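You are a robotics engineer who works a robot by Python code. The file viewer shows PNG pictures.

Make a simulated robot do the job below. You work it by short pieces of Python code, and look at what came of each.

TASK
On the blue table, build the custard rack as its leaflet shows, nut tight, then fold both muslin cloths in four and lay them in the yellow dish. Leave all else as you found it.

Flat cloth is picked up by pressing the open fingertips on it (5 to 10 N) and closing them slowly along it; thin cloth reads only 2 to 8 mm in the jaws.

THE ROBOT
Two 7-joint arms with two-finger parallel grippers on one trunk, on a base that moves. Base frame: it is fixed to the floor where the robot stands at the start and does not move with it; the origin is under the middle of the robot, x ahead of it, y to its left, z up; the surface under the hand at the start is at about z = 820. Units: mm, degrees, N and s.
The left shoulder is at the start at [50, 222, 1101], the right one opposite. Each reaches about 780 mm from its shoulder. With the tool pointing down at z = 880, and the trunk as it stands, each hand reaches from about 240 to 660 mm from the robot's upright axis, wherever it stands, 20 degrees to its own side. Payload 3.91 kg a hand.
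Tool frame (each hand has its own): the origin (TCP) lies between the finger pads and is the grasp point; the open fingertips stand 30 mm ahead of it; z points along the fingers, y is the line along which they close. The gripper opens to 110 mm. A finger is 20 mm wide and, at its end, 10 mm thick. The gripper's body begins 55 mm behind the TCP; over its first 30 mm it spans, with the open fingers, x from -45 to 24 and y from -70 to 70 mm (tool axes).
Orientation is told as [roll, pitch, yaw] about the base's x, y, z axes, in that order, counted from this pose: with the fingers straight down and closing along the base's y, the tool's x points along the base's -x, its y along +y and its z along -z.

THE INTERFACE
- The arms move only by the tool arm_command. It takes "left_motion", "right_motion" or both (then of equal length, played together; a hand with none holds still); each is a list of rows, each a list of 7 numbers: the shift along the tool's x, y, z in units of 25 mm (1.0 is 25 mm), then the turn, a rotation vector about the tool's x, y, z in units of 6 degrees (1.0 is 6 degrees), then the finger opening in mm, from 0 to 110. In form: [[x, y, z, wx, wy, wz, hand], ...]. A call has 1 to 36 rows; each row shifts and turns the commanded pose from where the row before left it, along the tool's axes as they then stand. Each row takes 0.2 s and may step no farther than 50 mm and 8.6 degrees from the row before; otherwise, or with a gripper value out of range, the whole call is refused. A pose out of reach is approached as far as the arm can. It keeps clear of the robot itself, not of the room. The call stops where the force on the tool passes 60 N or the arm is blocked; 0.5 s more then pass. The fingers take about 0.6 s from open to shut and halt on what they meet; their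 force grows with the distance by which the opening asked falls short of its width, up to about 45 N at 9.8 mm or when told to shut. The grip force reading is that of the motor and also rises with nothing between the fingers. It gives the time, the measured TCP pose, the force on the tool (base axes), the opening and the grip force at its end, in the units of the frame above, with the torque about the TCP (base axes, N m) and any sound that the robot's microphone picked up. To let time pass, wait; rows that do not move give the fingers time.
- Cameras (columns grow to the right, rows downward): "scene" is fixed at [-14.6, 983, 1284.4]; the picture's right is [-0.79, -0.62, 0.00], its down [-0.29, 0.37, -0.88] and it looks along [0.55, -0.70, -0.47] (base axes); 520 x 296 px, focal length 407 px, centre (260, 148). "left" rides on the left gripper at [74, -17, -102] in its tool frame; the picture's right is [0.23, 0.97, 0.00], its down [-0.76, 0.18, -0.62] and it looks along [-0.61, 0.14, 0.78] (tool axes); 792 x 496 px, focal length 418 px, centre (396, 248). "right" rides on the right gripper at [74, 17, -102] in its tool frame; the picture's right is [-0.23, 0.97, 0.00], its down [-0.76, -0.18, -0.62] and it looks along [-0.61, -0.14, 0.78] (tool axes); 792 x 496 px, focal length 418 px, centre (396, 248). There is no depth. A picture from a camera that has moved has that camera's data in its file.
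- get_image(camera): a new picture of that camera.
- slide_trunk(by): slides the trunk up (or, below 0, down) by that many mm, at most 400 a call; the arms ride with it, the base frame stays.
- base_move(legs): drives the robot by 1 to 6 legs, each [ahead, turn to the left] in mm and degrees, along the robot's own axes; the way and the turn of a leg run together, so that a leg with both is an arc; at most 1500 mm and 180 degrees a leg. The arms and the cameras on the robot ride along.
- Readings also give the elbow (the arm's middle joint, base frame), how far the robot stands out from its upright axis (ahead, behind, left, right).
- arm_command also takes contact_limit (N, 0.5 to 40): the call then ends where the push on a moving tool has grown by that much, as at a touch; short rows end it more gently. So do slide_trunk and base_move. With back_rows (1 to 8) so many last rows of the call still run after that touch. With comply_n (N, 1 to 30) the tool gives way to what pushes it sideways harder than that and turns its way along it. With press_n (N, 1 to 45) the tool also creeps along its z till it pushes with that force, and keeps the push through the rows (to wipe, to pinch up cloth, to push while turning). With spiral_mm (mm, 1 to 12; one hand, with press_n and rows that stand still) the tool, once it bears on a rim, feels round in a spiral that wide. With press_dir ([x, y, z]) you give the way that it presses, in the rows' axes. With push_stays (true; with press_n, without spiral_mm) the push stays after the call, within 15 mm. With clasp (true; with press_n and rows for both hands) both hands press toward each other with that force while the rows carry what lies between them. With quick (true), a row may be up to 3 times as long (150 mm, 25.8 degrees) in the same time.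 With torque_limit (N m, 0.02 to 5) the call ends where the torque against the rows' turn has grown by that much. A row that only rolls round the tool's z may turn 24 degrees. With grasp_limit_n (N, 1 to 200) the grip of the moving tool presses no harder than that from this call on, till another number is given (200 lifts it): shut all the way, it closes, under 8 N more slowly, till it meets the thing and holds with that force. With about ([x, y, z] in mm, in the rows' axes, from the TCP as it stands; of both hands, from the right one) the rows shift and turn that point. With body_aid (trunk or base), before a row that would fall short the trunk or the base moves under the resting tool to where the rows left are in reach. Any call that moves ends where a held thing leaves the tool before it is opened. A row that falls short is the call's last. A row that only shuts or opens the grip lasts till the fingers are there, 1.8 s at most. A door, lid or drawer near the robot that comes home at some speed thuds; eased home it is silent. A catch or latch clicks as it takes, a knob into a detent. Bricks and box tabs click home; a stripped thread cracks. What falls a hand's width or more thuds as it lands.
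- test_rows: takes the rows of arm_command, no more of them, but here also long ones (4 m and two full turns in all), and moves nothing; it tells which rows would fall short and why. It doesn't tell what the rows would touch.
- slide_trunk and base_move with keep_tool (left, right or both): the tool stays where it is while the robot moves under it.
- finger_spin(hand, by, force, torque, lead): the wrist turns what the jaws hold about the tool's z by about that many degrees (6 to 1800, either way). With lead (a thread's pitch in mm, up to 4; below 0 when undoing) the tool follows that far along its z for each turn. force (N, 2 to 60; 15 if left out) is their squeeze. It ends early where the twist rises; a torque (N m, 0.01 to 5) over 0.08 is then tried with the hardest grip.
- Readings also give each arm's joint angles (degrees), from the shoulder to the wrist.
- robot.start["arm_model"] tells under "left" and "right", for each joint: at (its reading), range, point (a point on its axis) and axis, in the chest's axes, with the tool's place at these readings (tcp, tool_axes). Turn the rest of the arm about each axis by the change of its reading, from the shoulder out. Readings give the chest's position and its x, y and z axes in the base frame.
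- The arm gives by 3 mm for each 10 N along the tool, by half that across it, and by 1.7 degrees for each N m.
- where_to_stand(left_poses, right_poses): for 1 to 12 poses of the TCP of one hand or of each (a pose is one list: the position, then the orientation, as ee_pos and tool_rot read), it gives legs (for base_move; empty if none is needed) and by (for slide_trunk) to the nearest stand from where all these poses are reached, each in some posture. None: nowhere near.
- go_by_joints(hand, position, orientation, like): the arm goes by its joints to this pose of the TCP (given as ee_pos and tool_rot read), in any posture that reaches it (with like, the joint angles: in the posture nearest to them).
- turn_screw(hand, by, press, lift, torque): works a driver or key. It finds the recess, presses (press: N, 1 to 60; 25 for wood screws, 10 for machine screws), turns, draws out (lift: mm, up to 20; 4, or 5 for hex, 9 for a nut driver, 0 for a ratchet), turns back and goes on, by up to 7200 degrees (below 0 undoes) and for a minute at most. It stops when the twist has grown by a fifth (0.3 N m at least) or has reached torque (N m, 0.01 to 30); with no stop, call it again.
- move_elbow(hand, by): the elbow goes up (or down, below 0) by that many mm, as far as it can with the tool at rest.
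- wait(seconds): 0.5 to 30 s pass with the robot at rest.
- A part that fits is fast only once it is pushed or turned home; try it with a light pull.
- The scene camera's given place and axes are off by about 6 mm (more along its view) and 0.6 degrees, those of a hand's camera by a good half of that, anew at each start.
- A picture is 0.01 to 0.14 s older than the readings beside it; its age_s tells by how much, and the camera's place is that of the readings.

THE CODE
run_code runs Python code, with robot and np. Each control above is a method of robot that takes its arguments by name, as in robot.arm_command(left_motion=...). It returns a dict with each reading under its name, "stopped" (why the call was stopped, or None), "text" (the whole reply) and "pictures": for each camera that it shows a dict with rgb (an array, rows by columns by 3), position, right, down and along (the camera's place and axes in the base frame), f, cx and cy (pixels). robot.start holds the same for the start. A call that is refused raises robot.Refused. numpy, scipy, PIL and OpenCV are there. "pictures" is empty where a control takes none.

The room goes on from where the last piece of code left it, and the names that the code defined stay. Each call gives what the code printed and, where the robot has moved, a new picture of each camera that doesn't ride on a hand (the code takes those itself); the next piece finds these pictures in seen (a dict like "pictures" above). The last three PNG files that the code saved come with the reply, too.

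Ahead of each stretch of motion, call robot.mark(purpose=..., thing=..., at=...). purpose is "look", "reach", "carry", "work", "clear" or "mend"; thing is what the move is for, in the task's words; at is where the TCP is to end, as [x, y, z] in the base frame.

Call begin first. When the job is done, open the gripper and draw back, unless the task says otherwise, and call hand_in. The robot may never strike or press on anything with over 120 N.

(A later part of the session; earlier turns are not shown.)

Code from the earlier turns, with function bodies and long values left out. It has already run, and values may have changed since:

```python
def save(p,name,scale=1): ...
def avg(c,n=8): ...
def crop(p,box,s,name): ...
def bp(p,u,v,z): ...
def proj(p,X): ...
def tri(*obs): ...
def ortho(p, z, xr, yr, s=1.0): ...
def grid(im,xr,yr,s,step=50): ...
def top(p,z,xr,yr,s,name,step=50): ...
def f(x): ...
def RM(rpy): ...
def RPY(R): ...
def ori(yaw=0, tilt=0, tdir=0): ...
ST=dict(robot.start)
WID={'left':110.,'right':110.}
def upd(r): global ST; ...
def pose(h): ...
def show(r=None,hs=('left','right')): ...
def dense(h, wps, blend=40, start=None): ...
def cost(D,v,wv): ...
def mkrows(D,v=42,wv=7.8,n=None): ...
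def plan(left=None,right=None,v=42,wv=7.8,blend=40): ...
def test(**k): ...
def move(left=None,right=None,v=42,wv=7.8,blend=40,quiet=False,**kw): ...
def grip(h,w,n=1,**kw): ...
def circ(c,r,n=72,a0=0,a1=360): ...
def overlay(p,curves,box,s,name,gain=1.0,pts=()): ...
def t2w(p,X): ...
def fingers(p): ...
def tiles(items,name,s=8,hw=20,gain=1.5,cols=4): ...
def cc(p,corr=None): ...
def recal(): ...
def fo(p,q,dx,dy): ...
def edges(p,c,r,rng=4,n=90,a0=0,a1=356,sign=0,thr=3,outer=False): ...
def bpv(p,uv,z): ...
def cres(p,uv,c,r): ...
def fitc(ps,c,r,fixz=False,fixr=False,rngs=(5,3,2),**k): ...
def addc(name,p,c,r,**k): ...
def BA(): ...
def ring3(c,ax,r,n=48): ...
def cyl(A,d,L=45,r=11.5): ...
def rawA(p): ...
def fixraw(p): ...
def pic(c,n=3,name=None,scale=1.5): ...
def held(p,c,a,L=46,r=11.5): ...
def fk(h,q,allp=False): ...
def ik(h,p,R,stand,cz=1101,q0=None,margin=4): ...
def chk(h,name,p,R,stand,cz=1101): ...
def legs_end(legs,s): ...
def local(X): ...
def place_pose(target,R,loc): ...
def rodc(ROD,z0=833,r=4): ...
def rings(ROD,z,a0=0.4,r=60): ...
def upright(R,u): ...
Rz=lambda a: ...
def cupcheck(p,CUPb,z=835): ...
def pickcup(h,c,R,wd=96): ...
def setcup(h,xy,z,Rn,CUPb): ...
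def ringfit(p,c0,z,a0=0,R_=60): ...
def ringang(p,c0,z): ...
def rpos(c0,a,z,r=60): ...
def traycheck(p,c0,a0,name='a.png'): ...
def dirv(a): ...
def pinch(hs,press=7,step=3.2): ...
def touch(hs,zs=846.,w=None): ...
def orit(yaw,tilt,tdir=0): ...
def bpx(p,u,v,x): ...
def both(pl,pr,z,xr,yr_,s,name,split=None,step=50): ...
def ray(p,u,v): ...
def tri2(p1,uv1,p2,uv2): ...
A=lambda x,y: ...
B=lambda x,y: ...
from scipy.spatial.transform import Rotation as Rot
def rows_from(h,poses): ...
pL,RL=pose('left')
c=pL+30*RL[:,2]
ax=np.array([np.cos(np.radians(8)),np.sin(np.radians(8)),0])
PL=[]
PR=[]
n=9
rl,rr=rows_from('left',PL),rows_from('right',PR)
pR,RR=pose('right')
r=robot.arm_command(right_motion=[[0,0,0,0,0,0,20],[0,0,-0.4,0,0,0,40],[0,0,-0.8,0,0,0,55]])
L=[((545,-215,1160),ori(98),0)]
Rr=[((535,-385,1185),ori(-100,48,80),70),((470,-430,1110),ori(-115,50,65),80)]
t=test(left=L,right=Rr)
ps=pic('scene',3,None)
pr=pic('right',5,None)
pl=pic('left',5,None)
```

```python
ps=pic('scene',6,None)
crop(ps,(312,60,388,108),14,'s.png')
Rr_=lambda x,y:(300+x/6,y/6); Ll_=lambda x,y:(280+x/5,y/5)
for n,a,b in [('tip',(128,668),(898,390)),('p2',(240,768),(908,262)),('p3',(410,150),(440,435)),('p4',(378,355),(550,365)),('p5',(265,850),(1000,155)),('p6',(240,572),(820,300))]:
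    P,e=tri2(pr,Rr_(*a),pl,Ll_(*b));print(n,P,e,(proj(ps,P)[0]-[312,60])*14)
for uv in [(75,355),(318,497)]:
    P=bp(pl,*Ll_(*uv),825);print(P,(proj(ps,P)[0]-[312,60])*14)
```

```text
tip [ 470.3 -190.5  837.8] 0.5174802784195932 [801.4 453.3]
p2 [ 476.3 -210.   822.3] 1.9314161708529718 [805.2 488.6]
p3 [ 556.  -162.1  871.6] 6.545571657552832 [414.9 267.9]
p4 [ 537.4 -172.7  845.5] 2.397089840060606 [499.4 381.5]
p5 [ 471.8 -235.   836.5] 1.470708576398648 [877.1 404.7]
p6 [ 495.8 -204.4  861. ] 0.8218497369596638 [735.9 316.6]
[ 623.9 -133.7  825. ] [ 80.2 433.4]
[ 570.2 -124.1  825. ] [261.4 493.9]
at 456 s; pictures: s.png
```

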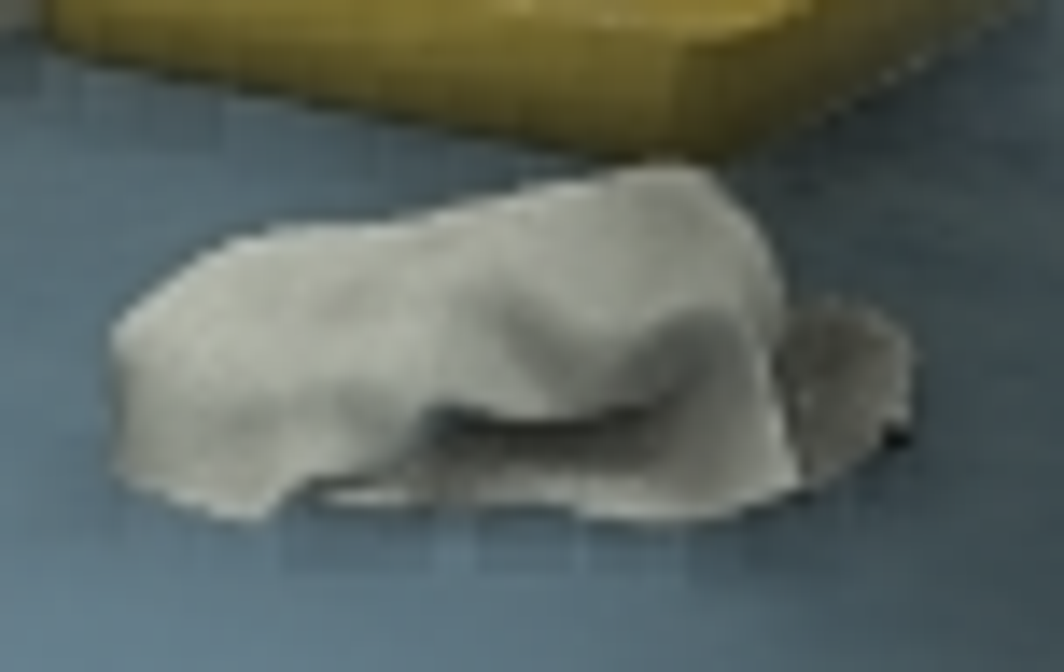

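```python
robot.mark(purpose='mend',thing='white muslin cloth',at=[486,-197,856])
L=[((500,-200,1000),ori(160),48),((486,-197,930),ori(178),48),((486,-197,895),ori(178),48)]
print(test(left=L)['text'][-100:])
move(left=L,v=38)
pl=pic('left',2,'l.png',1.2)
pr=pic('right',2,None);crop(pr,(260,0,500,200),4,'r.png')
```

```text
13 rows: every row is in reach
every row is in reach
t 459.5 stopped None base [130.6, -130.2, -10.2] chest [129.4, -131.5, 1103.7]
  left [486.0, -195.4, 894.6] [-0.2, 0.0, 177.6] F [-2.0, 1.1, -0.9] T [-0.06, -0.23, 0.08] w 48.1 g 0.1 q [132.4, -4.9, -138.1, 106.3, -43.2, 41.4, 77.1] el [436.0, -1.0, 1292.0]
  > left joints allow a turn about the tool's z of: [270.0, -110.0]
at 459 s; pictures: scene, l.png, r.png
```

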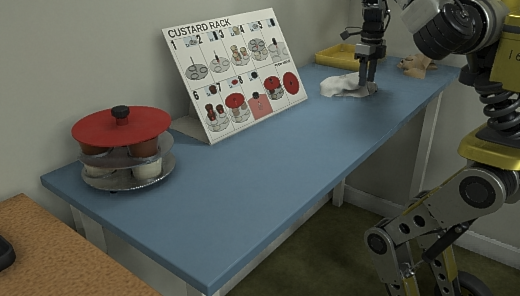

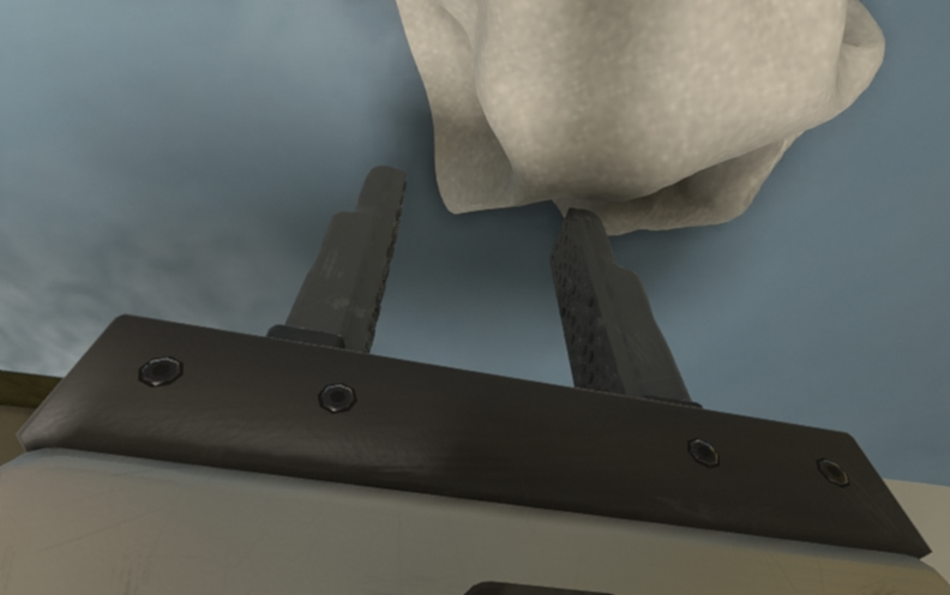

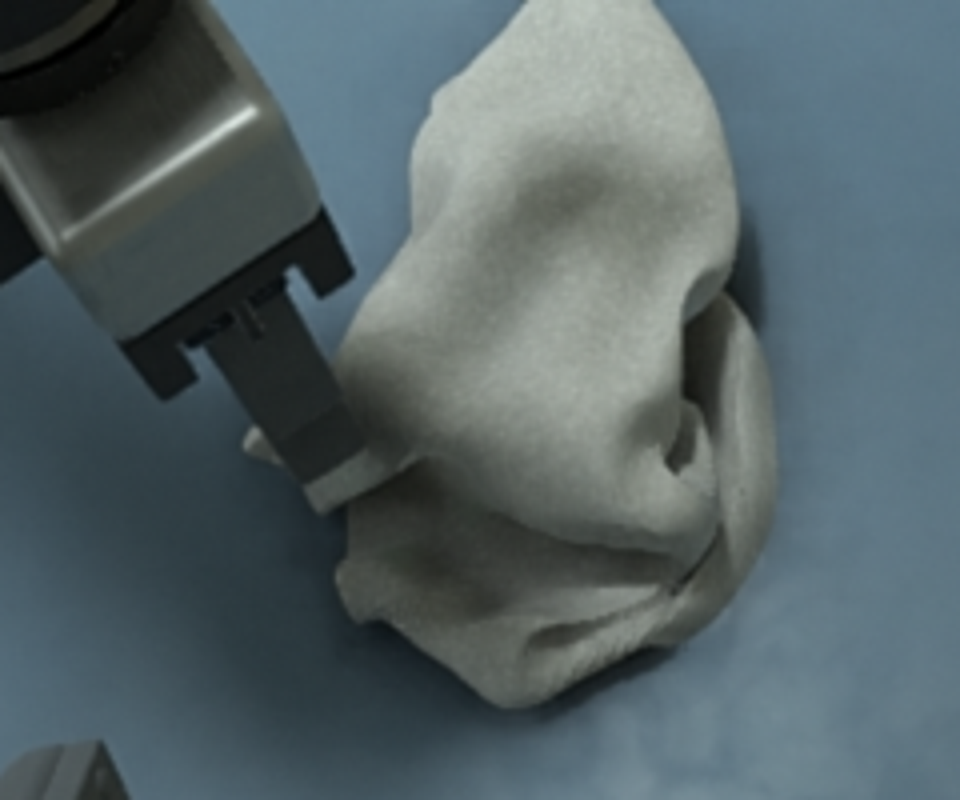

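```python
move(left=[((489,-200,875),ori(178),50),((490,-200,855),ori(178),50)],v=12,contact_limit=8)
r=robot.arm_command(left_motion=[[0,0,0,0,0,0,w] for w in (44,38,32,26,20,14,7,0,0)]);upd(r);show(r,['left'])
pl=pic('left',2,'l.png',1.2)
pr=pic('right',2,None);crop(pr,(260,0,500,200),4,'r.png')
```

```text
t 461.5 stopped None base [130.6, -130.2, -10.2] chest [129.5, -131.5, 1104.0]
  left [490.3, -200.9, 855.6] [-0.2, -0.1, 178.1] F [-2.4, 2.5, -1.2] T [-0.24, -0.19, 0.16] w 48.1 g 0.1 q [123.0, -4.1, -136.8, 103.4, -55.1, 41.9, 85.3] el [464.0, -2.0, 1253.0]
  > left joints allow a turn about the tool's z of: [270.0, -100.0]
t 465.0 stopped None base [130.6, -130.2, -10.2] chest [129.0, -131.5, 1104.0]
  left [490.6, -202.0, 858.5] [0.4, 0.2, 178.1] F [-1.4, -0.6, 5.9] T [0.04, -0.07, 0.12] w 3.5 g 45.0 q [123.4, -3.7, -136.6, 103.7, -55.1, 41.5, 85.3] el [464.0, -1.0, 1255.0]
  > left joints allow a turn about the tool's z of: [270.0, -100.0]
at 465 s; pictures: scene, l.png, r.png
```

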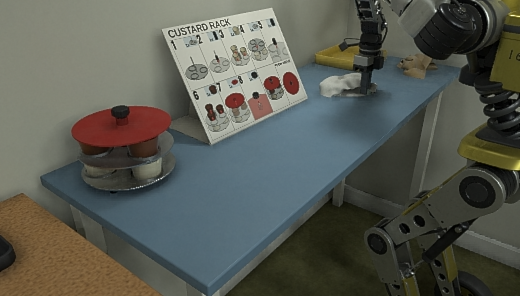

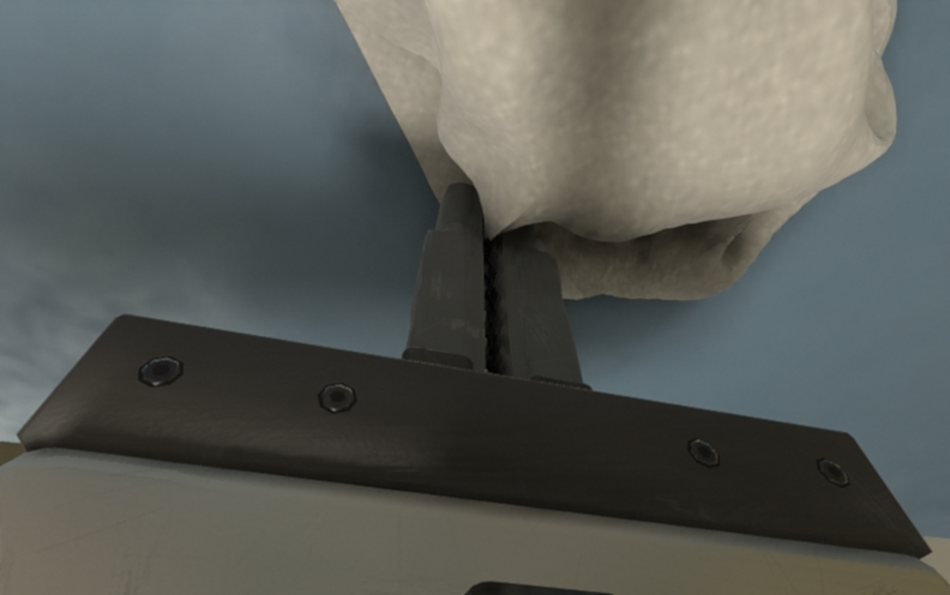

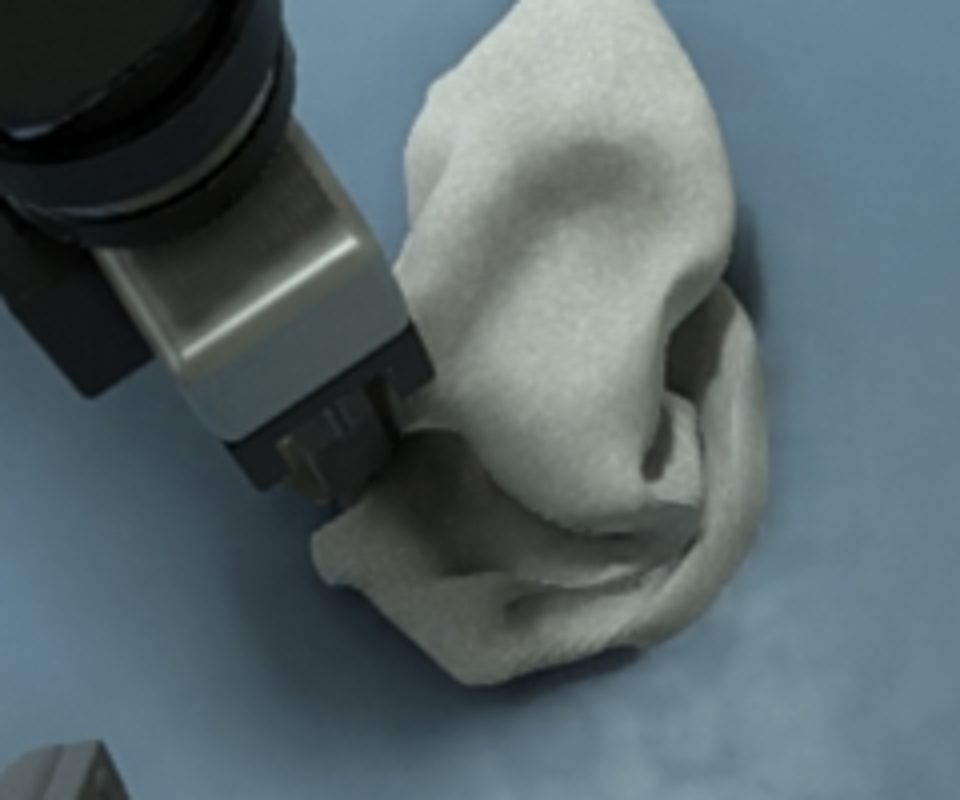

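```python
robot.mark(purpose='mend',thing='white muslin cloth',at=[540,-190,1170])
move(left=[((500,-200,950),ori(178),0),((540,-190,1170),ori(178),0)],v=22)
upd(robot.wait(seconds=0.8));print(ST['left_width'])
pl=pic('left',2,'l.png',1.2)
pr=pic('right',2,'r.png',1.2)
ps=pic('scene',4,None);crop(ps,(280,0,440,130),6,'s.png')
```

```text
t 468.6 stopped None base [130.6, -130.2, -10.2] chest [129.4, -131.5, 1103.1]
  left [539.9, -190.8, 1166.6] [-0.4, -0.1, 178.1] F [-1.5, 1.8, -2.6] T [-0.18, -0.06, 0.02] w 0.0 g 35.0 q [142.7, 7.0, -117.9, 74.4, -35.6, 91.7, 62.8] el [407.0, 63.0, 1334.0]
  > left joints allow a turn about the tool's z of: [250.0, -130.0]
0.0
at 469 s; pictures: scene, l.png, r.png, s.png
```

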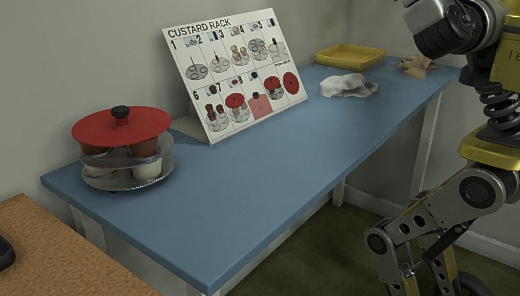

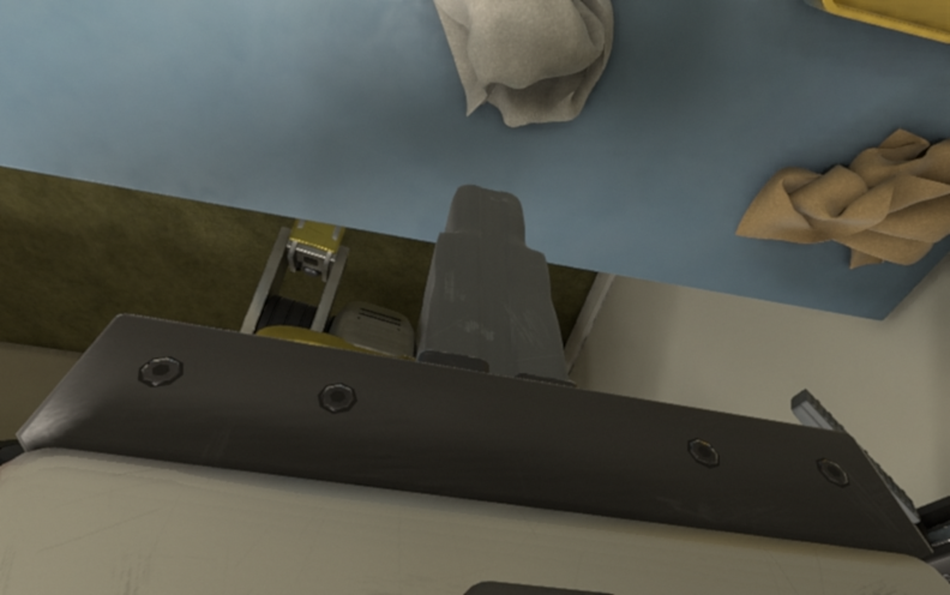

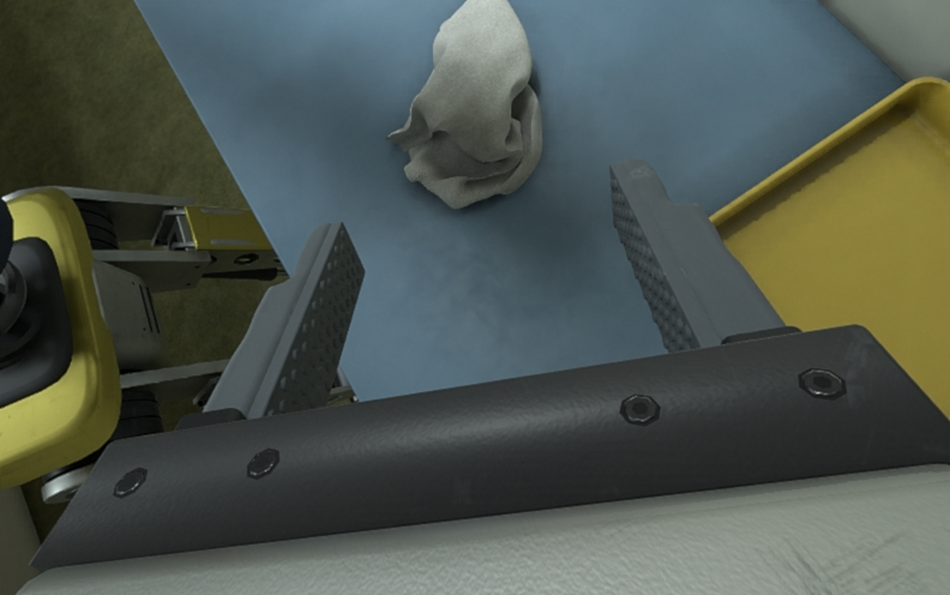

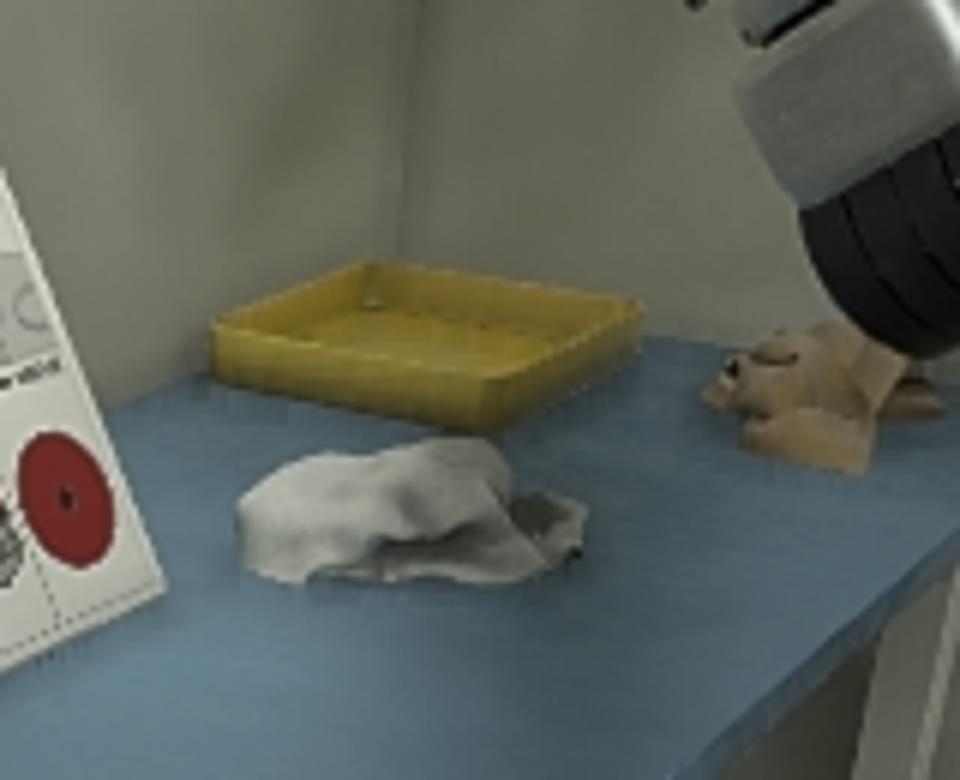

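```python
def cmd(quiet=False,**kw):
    r=upd(robot.arm_command(**kw))
    hs=[h for h in ('left','right') if h+'_motion' in kw]
    for h in hs: WID[h]=kw[h+'_motion'][-1][6]
    if not quiet: show(r,hs)
    return r
def shut(h,step=7):
    w=WID[h];n=int(np.ceil(w/step))
    return cmd(**{h+'_motion':[[0,0,0,0,0,0,float(w*(1-(i+1)/n))] for i in range(n)]+[[0,0,0,0,0,0,0]]})
print(WID)
pl=pic('left',5,None);pr=pic('right',5,None)
crop(pl,(350,0,520,120),7,'l.png')
crop(pr,(310,40,460,185),7,'r.png')
print(tri((pl,390,96),(pr,323,114)))
```

```text
{'left': 0.0, 'right': 80.0}
(array([ 469., -194.,  838.]), [np.float64(1.5329813968893282), np.float64(1.532981396889441)])
at 469 s; pictures: l.png, r.png
```

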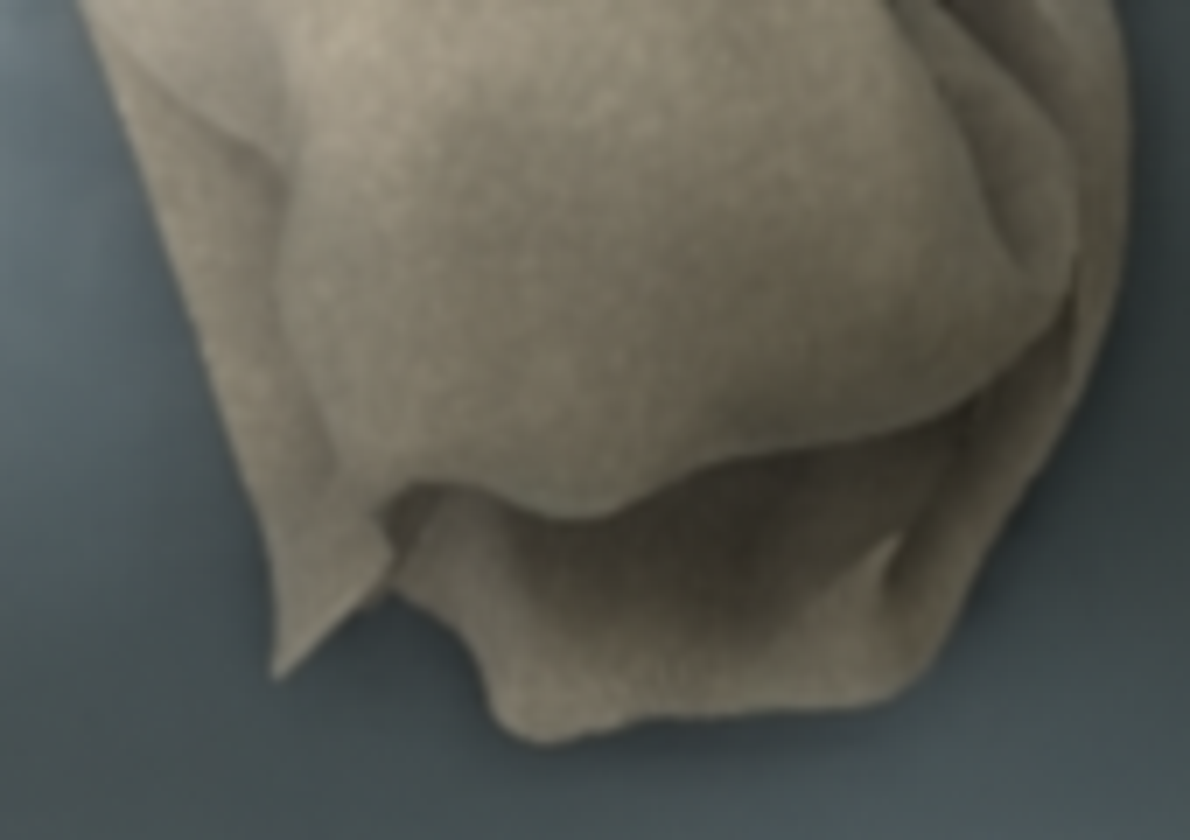

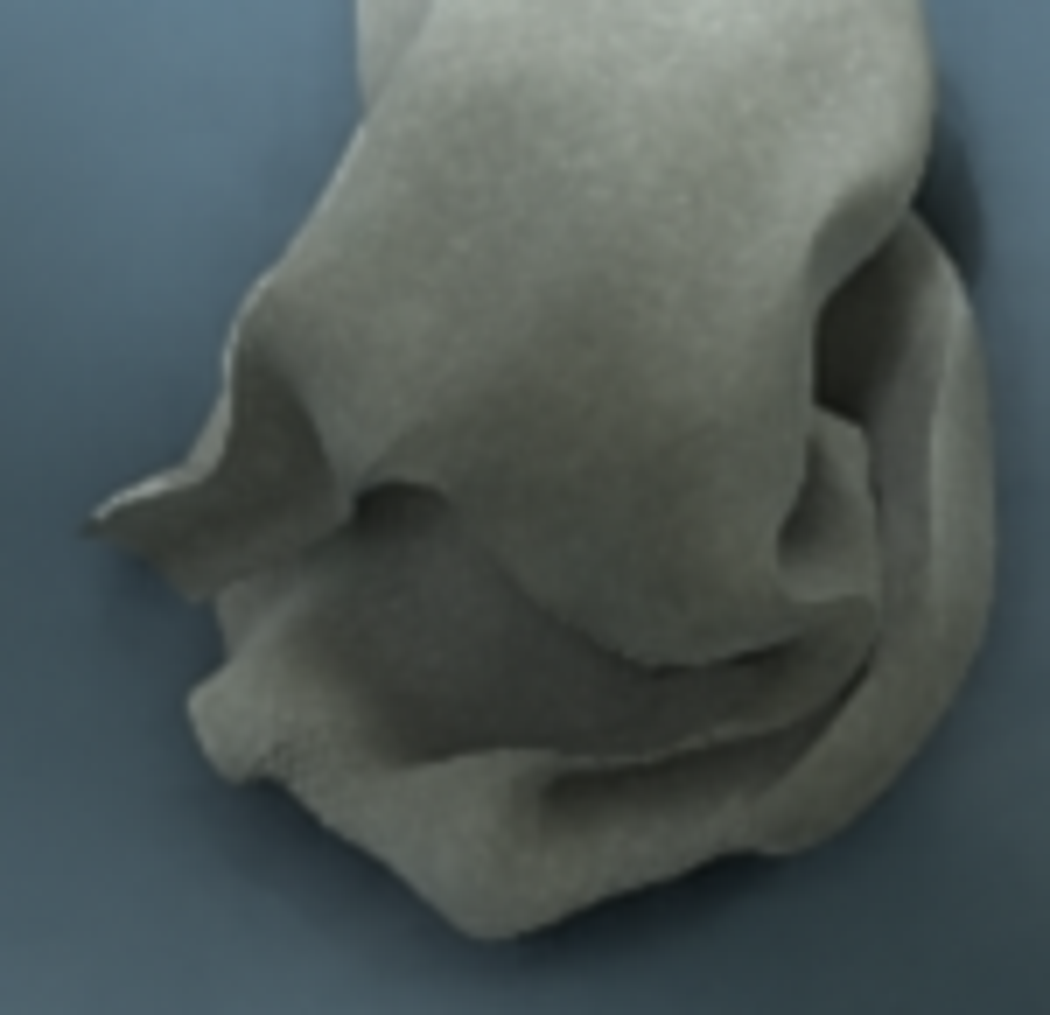

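```python
robot.mark(purpose='mend',thing='white muslin cloth',at=[487,-199,856])
move(left=[((492,-198,930),ori(178),46),((487,-199,880),ori(178),46),((487,-199,856),ori(178),46)],v=34)
shut('left',step=8)
if ST['left_width']>0.8:
    robot.mark(purpose='mend',thing='white muslin cloth',at=[540,-190,1170])
    move(left=[((500,-200,950),ori(178),0),((540,-190,1170),ori(178),0)],v=24)
    upd(robot.wait(seconds=0.6));print(ST['left_width'])
pl=pic('left',2,'l.png',1.2)
pr=pic('right',2,'r.png',1.2)
ps=pic('scene',4,None);crop(ps,(280,0,440,130),6,'s.png')
```

```text
t 472.0 stopped None base [130.6, -130.2, -10.2] chest [129.4, -131.5, 1103.7]
  left [486.8, -198.8, 855.9] [0.2, 0.0, 178.1] F [-2.0, 0.7, -1.5] T [0.1, -0.19, 0.07] w 45.9 g 0.1 q [123.5, -3.8, -136.8, 104.8, -55.7, 41.0, 86.1] el [463.0, -1.0, 1255.0]
  > left joints allow a turn about the tool's z of: [270.0, -100.0]
t 479.4 stopped None base [130.6, -130.2, -10.2] chest [129.4, -131.5, 1103.7]
  left [486.9, -198.8, 856.1] [0.2, 0.1, 178.0] F [-1.9, 0.5, -0.8] T [0.13, -0.18, 0.08] w 2.4 g 28.0 q [123.6, -3.8, -136.8, 104.8, -55.7, 41.0, 86.1] el [463.0, -1.0, 1255.0]
  > left joints allow a turn about the tool's z of: [270.0, -100.0]
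t 482.9 stopped None base [130.6, -130.2, -10.2] chest [129.4, -131.5, 1104.0]
  left [540.2, -191.3, 1170.3] [-0.2, -0.2, 178.0] F [-0.3, 0.0, -1.9] T [0.06, 0.1, 0.12] w 2.4 g 27.8 q [142.5, 7.1, -117.3, 73.8, -35.8, 92.2, 62.7] el [408.0, 63.0, 1334.0]
  > left joints allow a turn about the tool's z of: [250.0, -130.0]
2.4
at 485 s; pictures: scene, l.png, r.png, s.png
```

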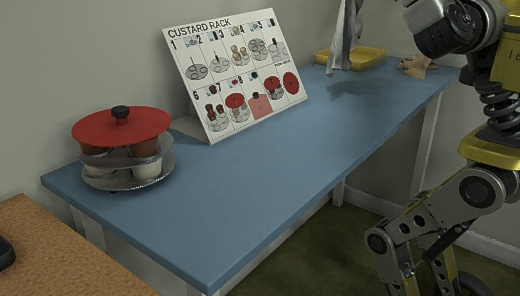

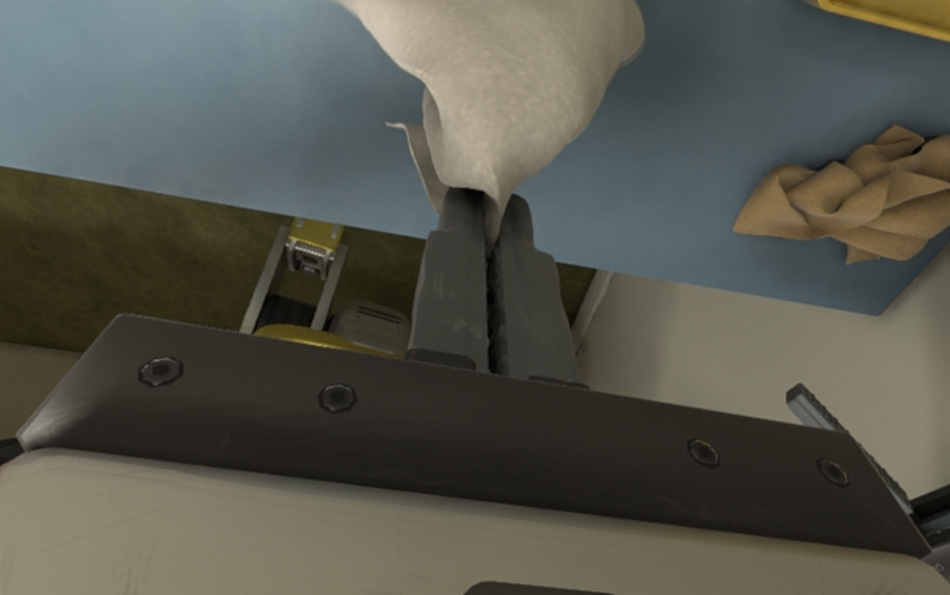

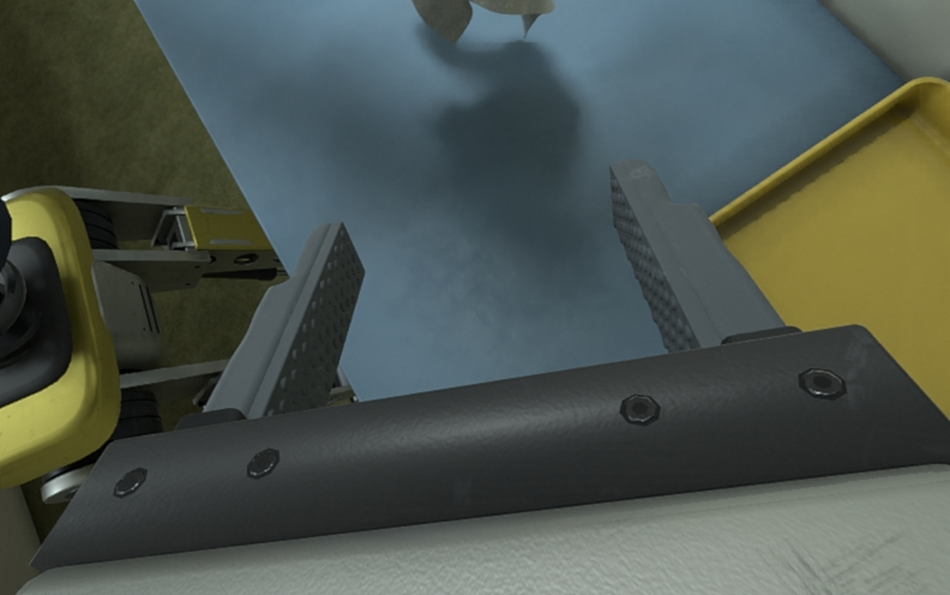

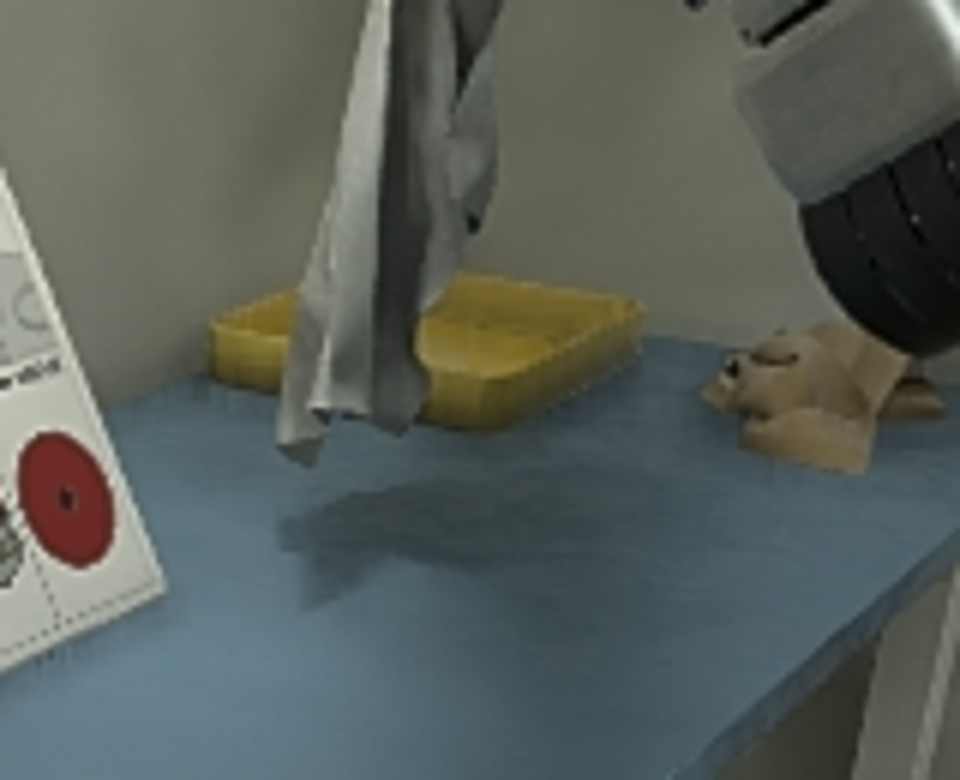

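```python
robot.mark(purpose='mend',thing='white muslin cloth',at=[380,-265,885])
L=[((610,-250,1150),ori(178),0),((585,-255,1085),ori(178),0),((480,-260,960),ori(178),0),((380,-265,890),ori(178),0)]
t=test(left=L,v=24);print(t['text'][-200:])
if 'every row' in t['text']: move(left=L,v=24)
pl=pic('left',2,'l.png',1)
pr=pic('right',2,'r.png',1.2)
ps=pic('scene',4,None);crop(ps,(280,0,440,130),6,'s.png')
```

```text
20 rows: every row is in reach
every row is in reach
t 489.0 stopped None base [130.6, -130.2, -10.2] chest [129.4, -131.5, 1103.5]
  left [380.2, -263.7, 890.1] [0.0, 0.1, 178.0] F [-1.4, 2.4, 0.0] T [-0.23, -0.14, 0.12] w 2.4 g 28.1 q [126.8, -13.6, -120.1, 107.5, -57.5, 47.6, 106.6] el [433.0, -50.0, 1266.0]
  > left joints allow a turn about the tool's z of: [290.0, -50.0]
at 489 s; pictures: scene, l.png, r.png, s.png
```

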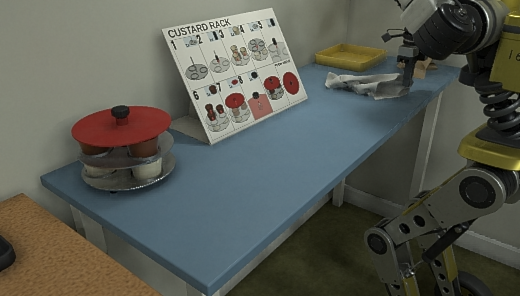

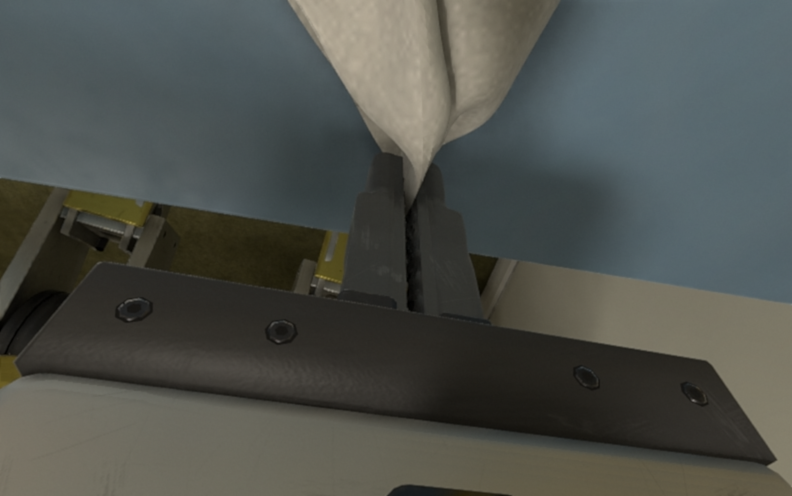

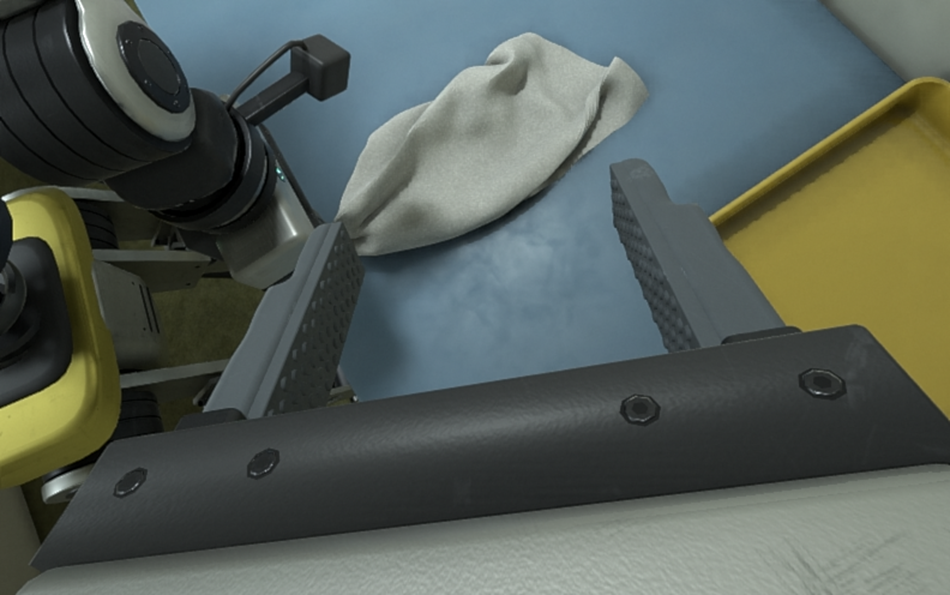

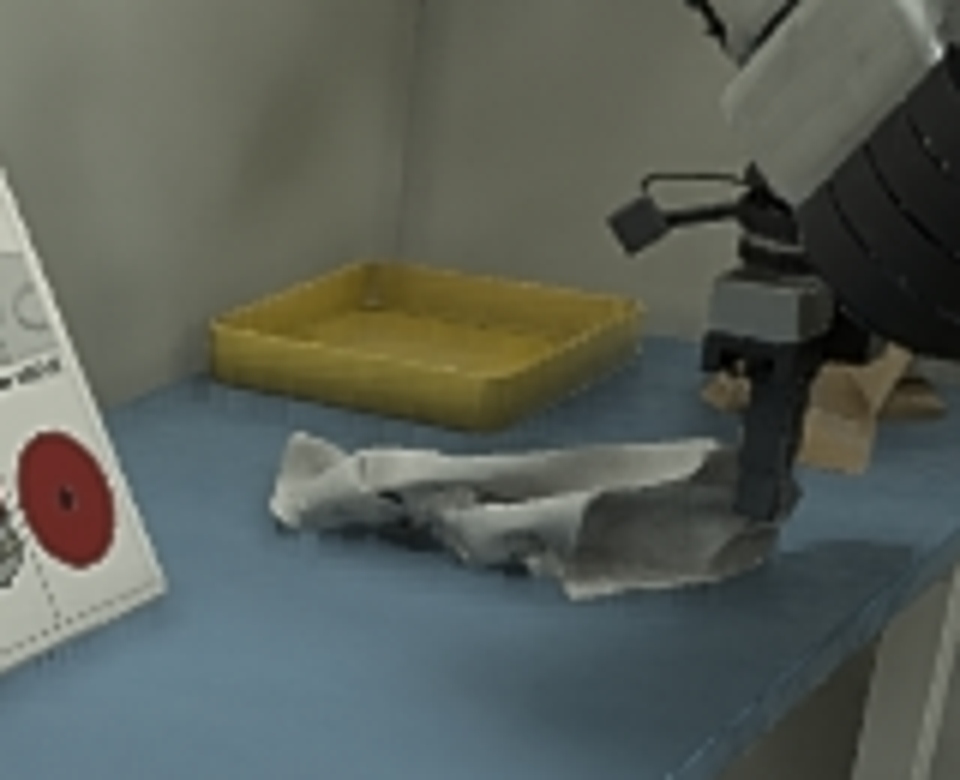

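```python
pr=pic('right',6,None);ps=pic('scene',8,None)
crop(pr,(380,10,560,160),6,'r.png')
crop(ps,(318,62,418,106),11,'s.png')
top(pr,828,(370,720),(-360,-120),3,'t.png',step=25)
```

```text
at 489 s; pictures: r.png, s.png, t.png
```

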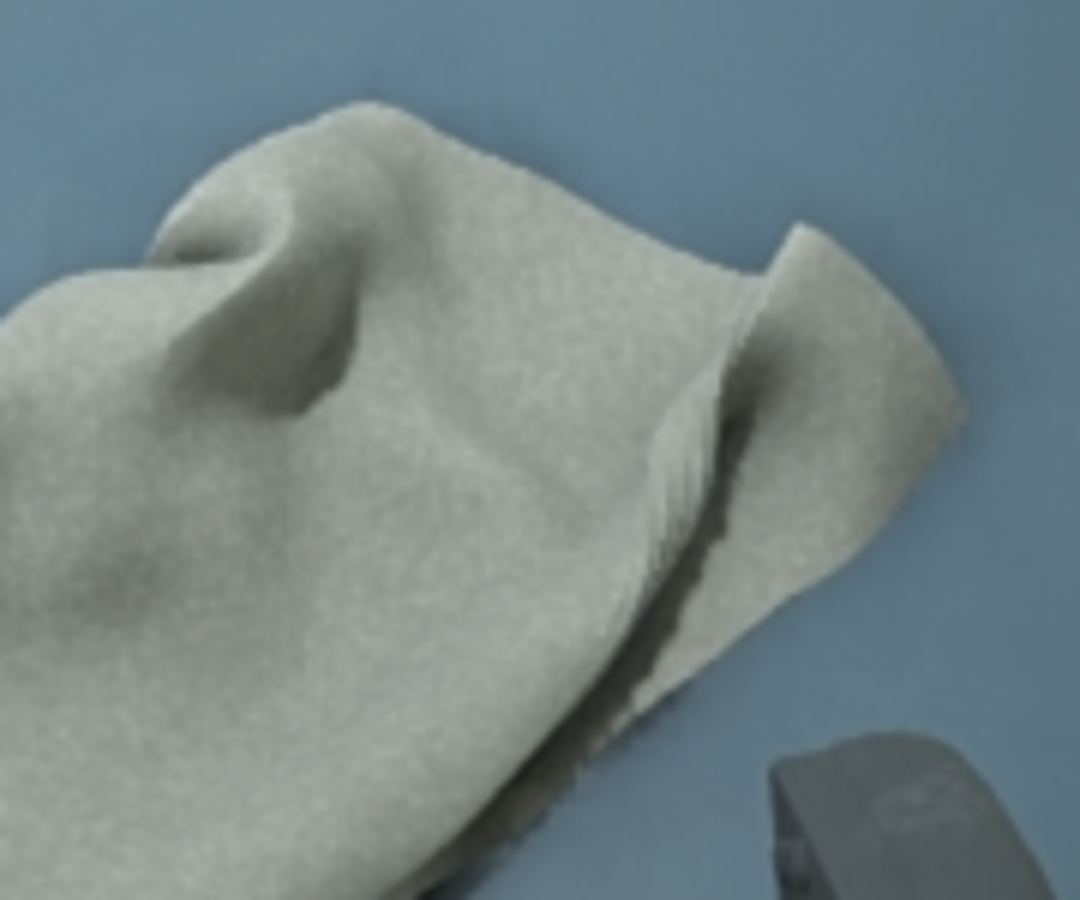

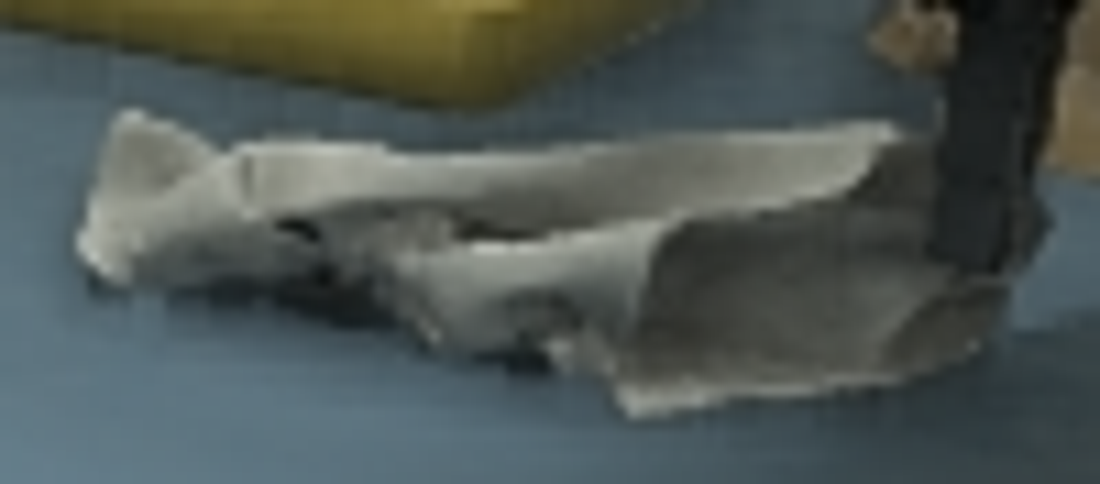

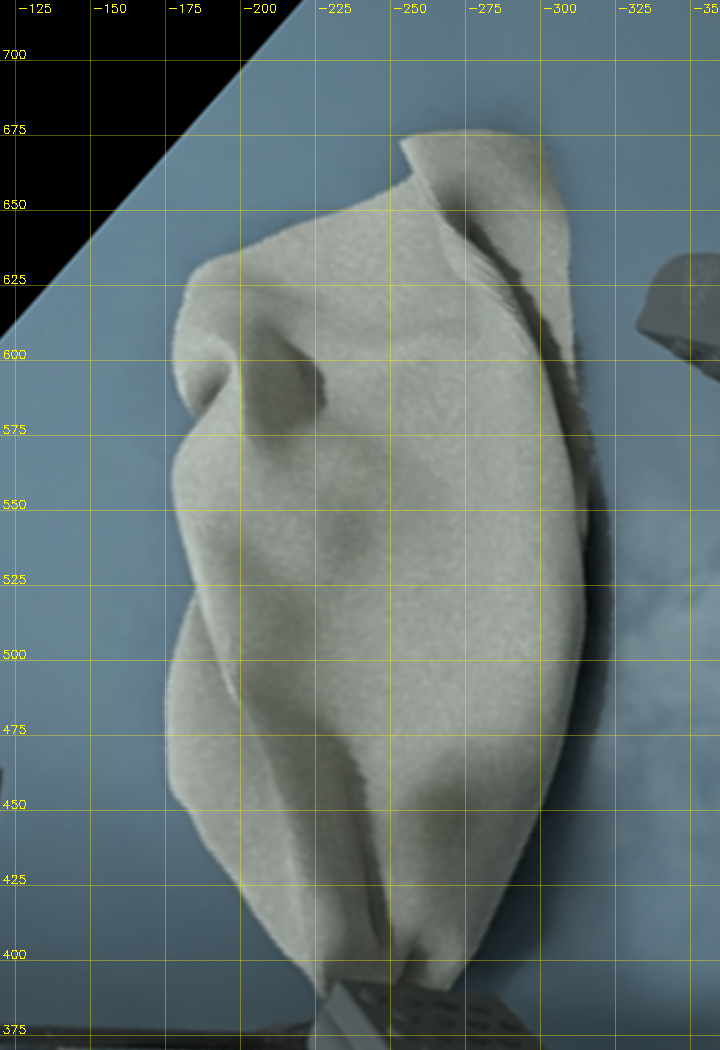

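```python
robot.mark(purpose='reach',thing='white muslin cloth',at=[655,-285,960])
cmd(left_motion=[[0,0,0,0,0,0,30]])
L=[((385,-255,960),ori(175),50),((470,-90,1030),ori(120),54)]
Rr=[((580,-350,1060),ori(-125,20,60),60),((648,-280,965),ori(-135),54)]
t=test(left=L,right=Rr);print(t['text'][-200:])
if 'every row' in t['text']: move(left=L,right=Rr,v=36)
pl=pic('left',4,'l.png',1.2)
pr=pic('right',4,'r.png',1.4)
```

```text
t 489.6 stopped None base [130.6, -130.2, -10.2] chest [129.4, -131.5, 1103.5]
  left [380.9, -264.4, 890.1] [0.0, 0.1, 178.0] F [-1.6, 1.3, -0.7] T [-0.11, -0.18, 0.08] w 30.5 g 0.0 q [126.8, -13.7, -120.1, 107.2, -57.4, 47.7, 106.3] el [433.0, -50.0, 1266.0]
  > left joints allow a turn about the tool's z of: [290.0, -50.0]
10 rows: every row is in reach
every row is in reach
t 492.2 stopped None base [130.6, -130.2, -10.2] chest [129.3, -131.5, 1104.1]
  left [470.0, -89.3, 1030.4] [0.1, 0.2, 119.9] F [-1.3, -0.8, -1.5] T [0.15, -0.23, 0.0] w 53.5 g 0.1 q [130.1, 35.2, -108.9, 121.0, -59.1, 79.2, 27.7] el [442.0, 196.0, 1263.0]
  right [647.4, -280.0, 965.0] [-0.2, 0.2, -135.0] F [-0.3, -0.9, 1.2] T [0.02, -0.07, 0.03] w 54.8 g 0.1 q [104.2, 11.4, -105.0, 64.1, -72.0, 85.4, -5.2] el [414.0, -450.0, 1171.0]
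  > left joints allow a turn about the tool's z of: [210.0, -170.0]
  > right joints allow a turn about the tool's z of: [190.0, -160.0]
at 492 s; pictures: scene, l.png, r.png
```

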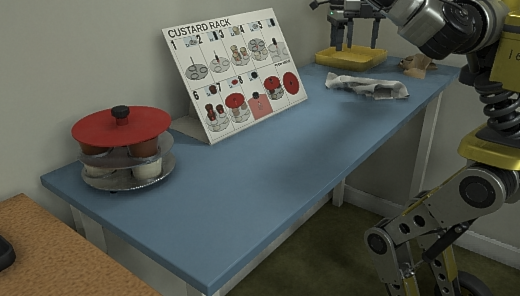

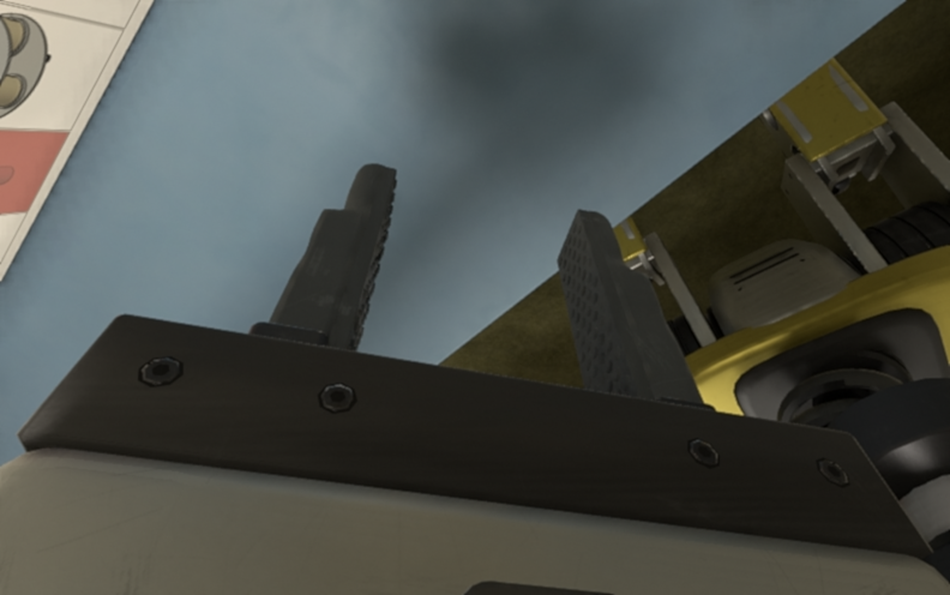

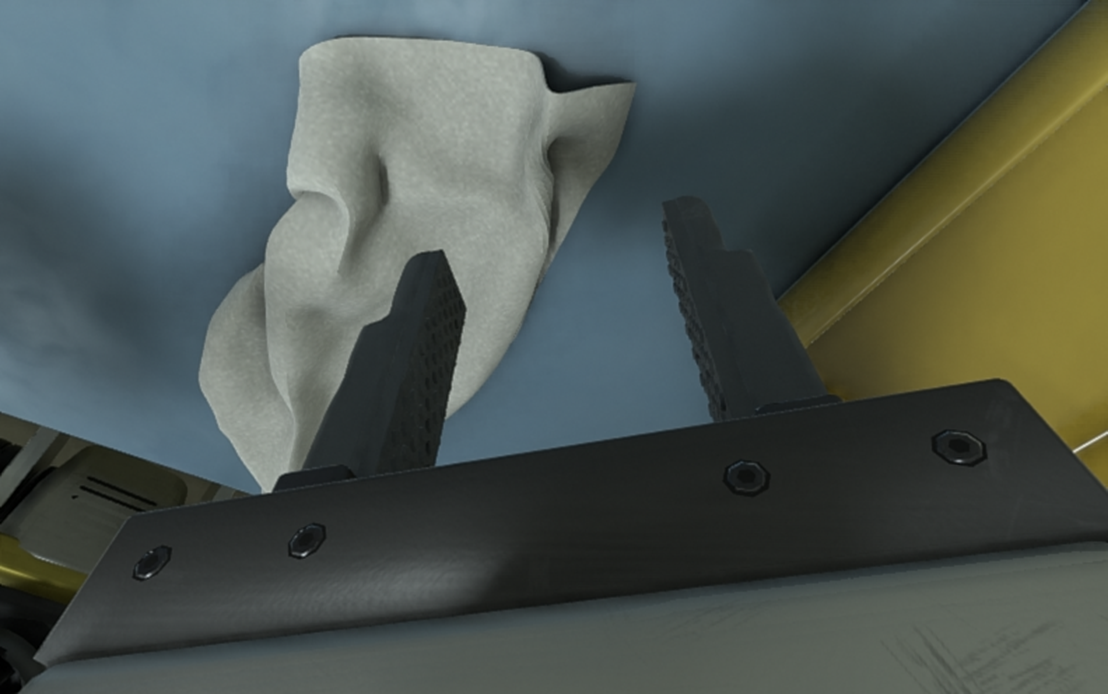

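```python
ps=pic('scene',6,None)
top(pr,823,(580,720),(-340,-200),6,'t.png',step=10)
print(bp(pr,636/1.4,82/1.4,823))
print(tri((pr,538/1.4,55/1.4),(ps,318+130/11,62+108/11)))
crop(pr,(340,20,470,210),5,'r.png')
```

```text
[ 676.1 -297.4  823. ]
(array([ 662.4, -262. ,  849.6]), [np.float64(7.855534180250535), np.float64(7.855534180250577)])
at 492 s; pictures: t.png, r.png
```

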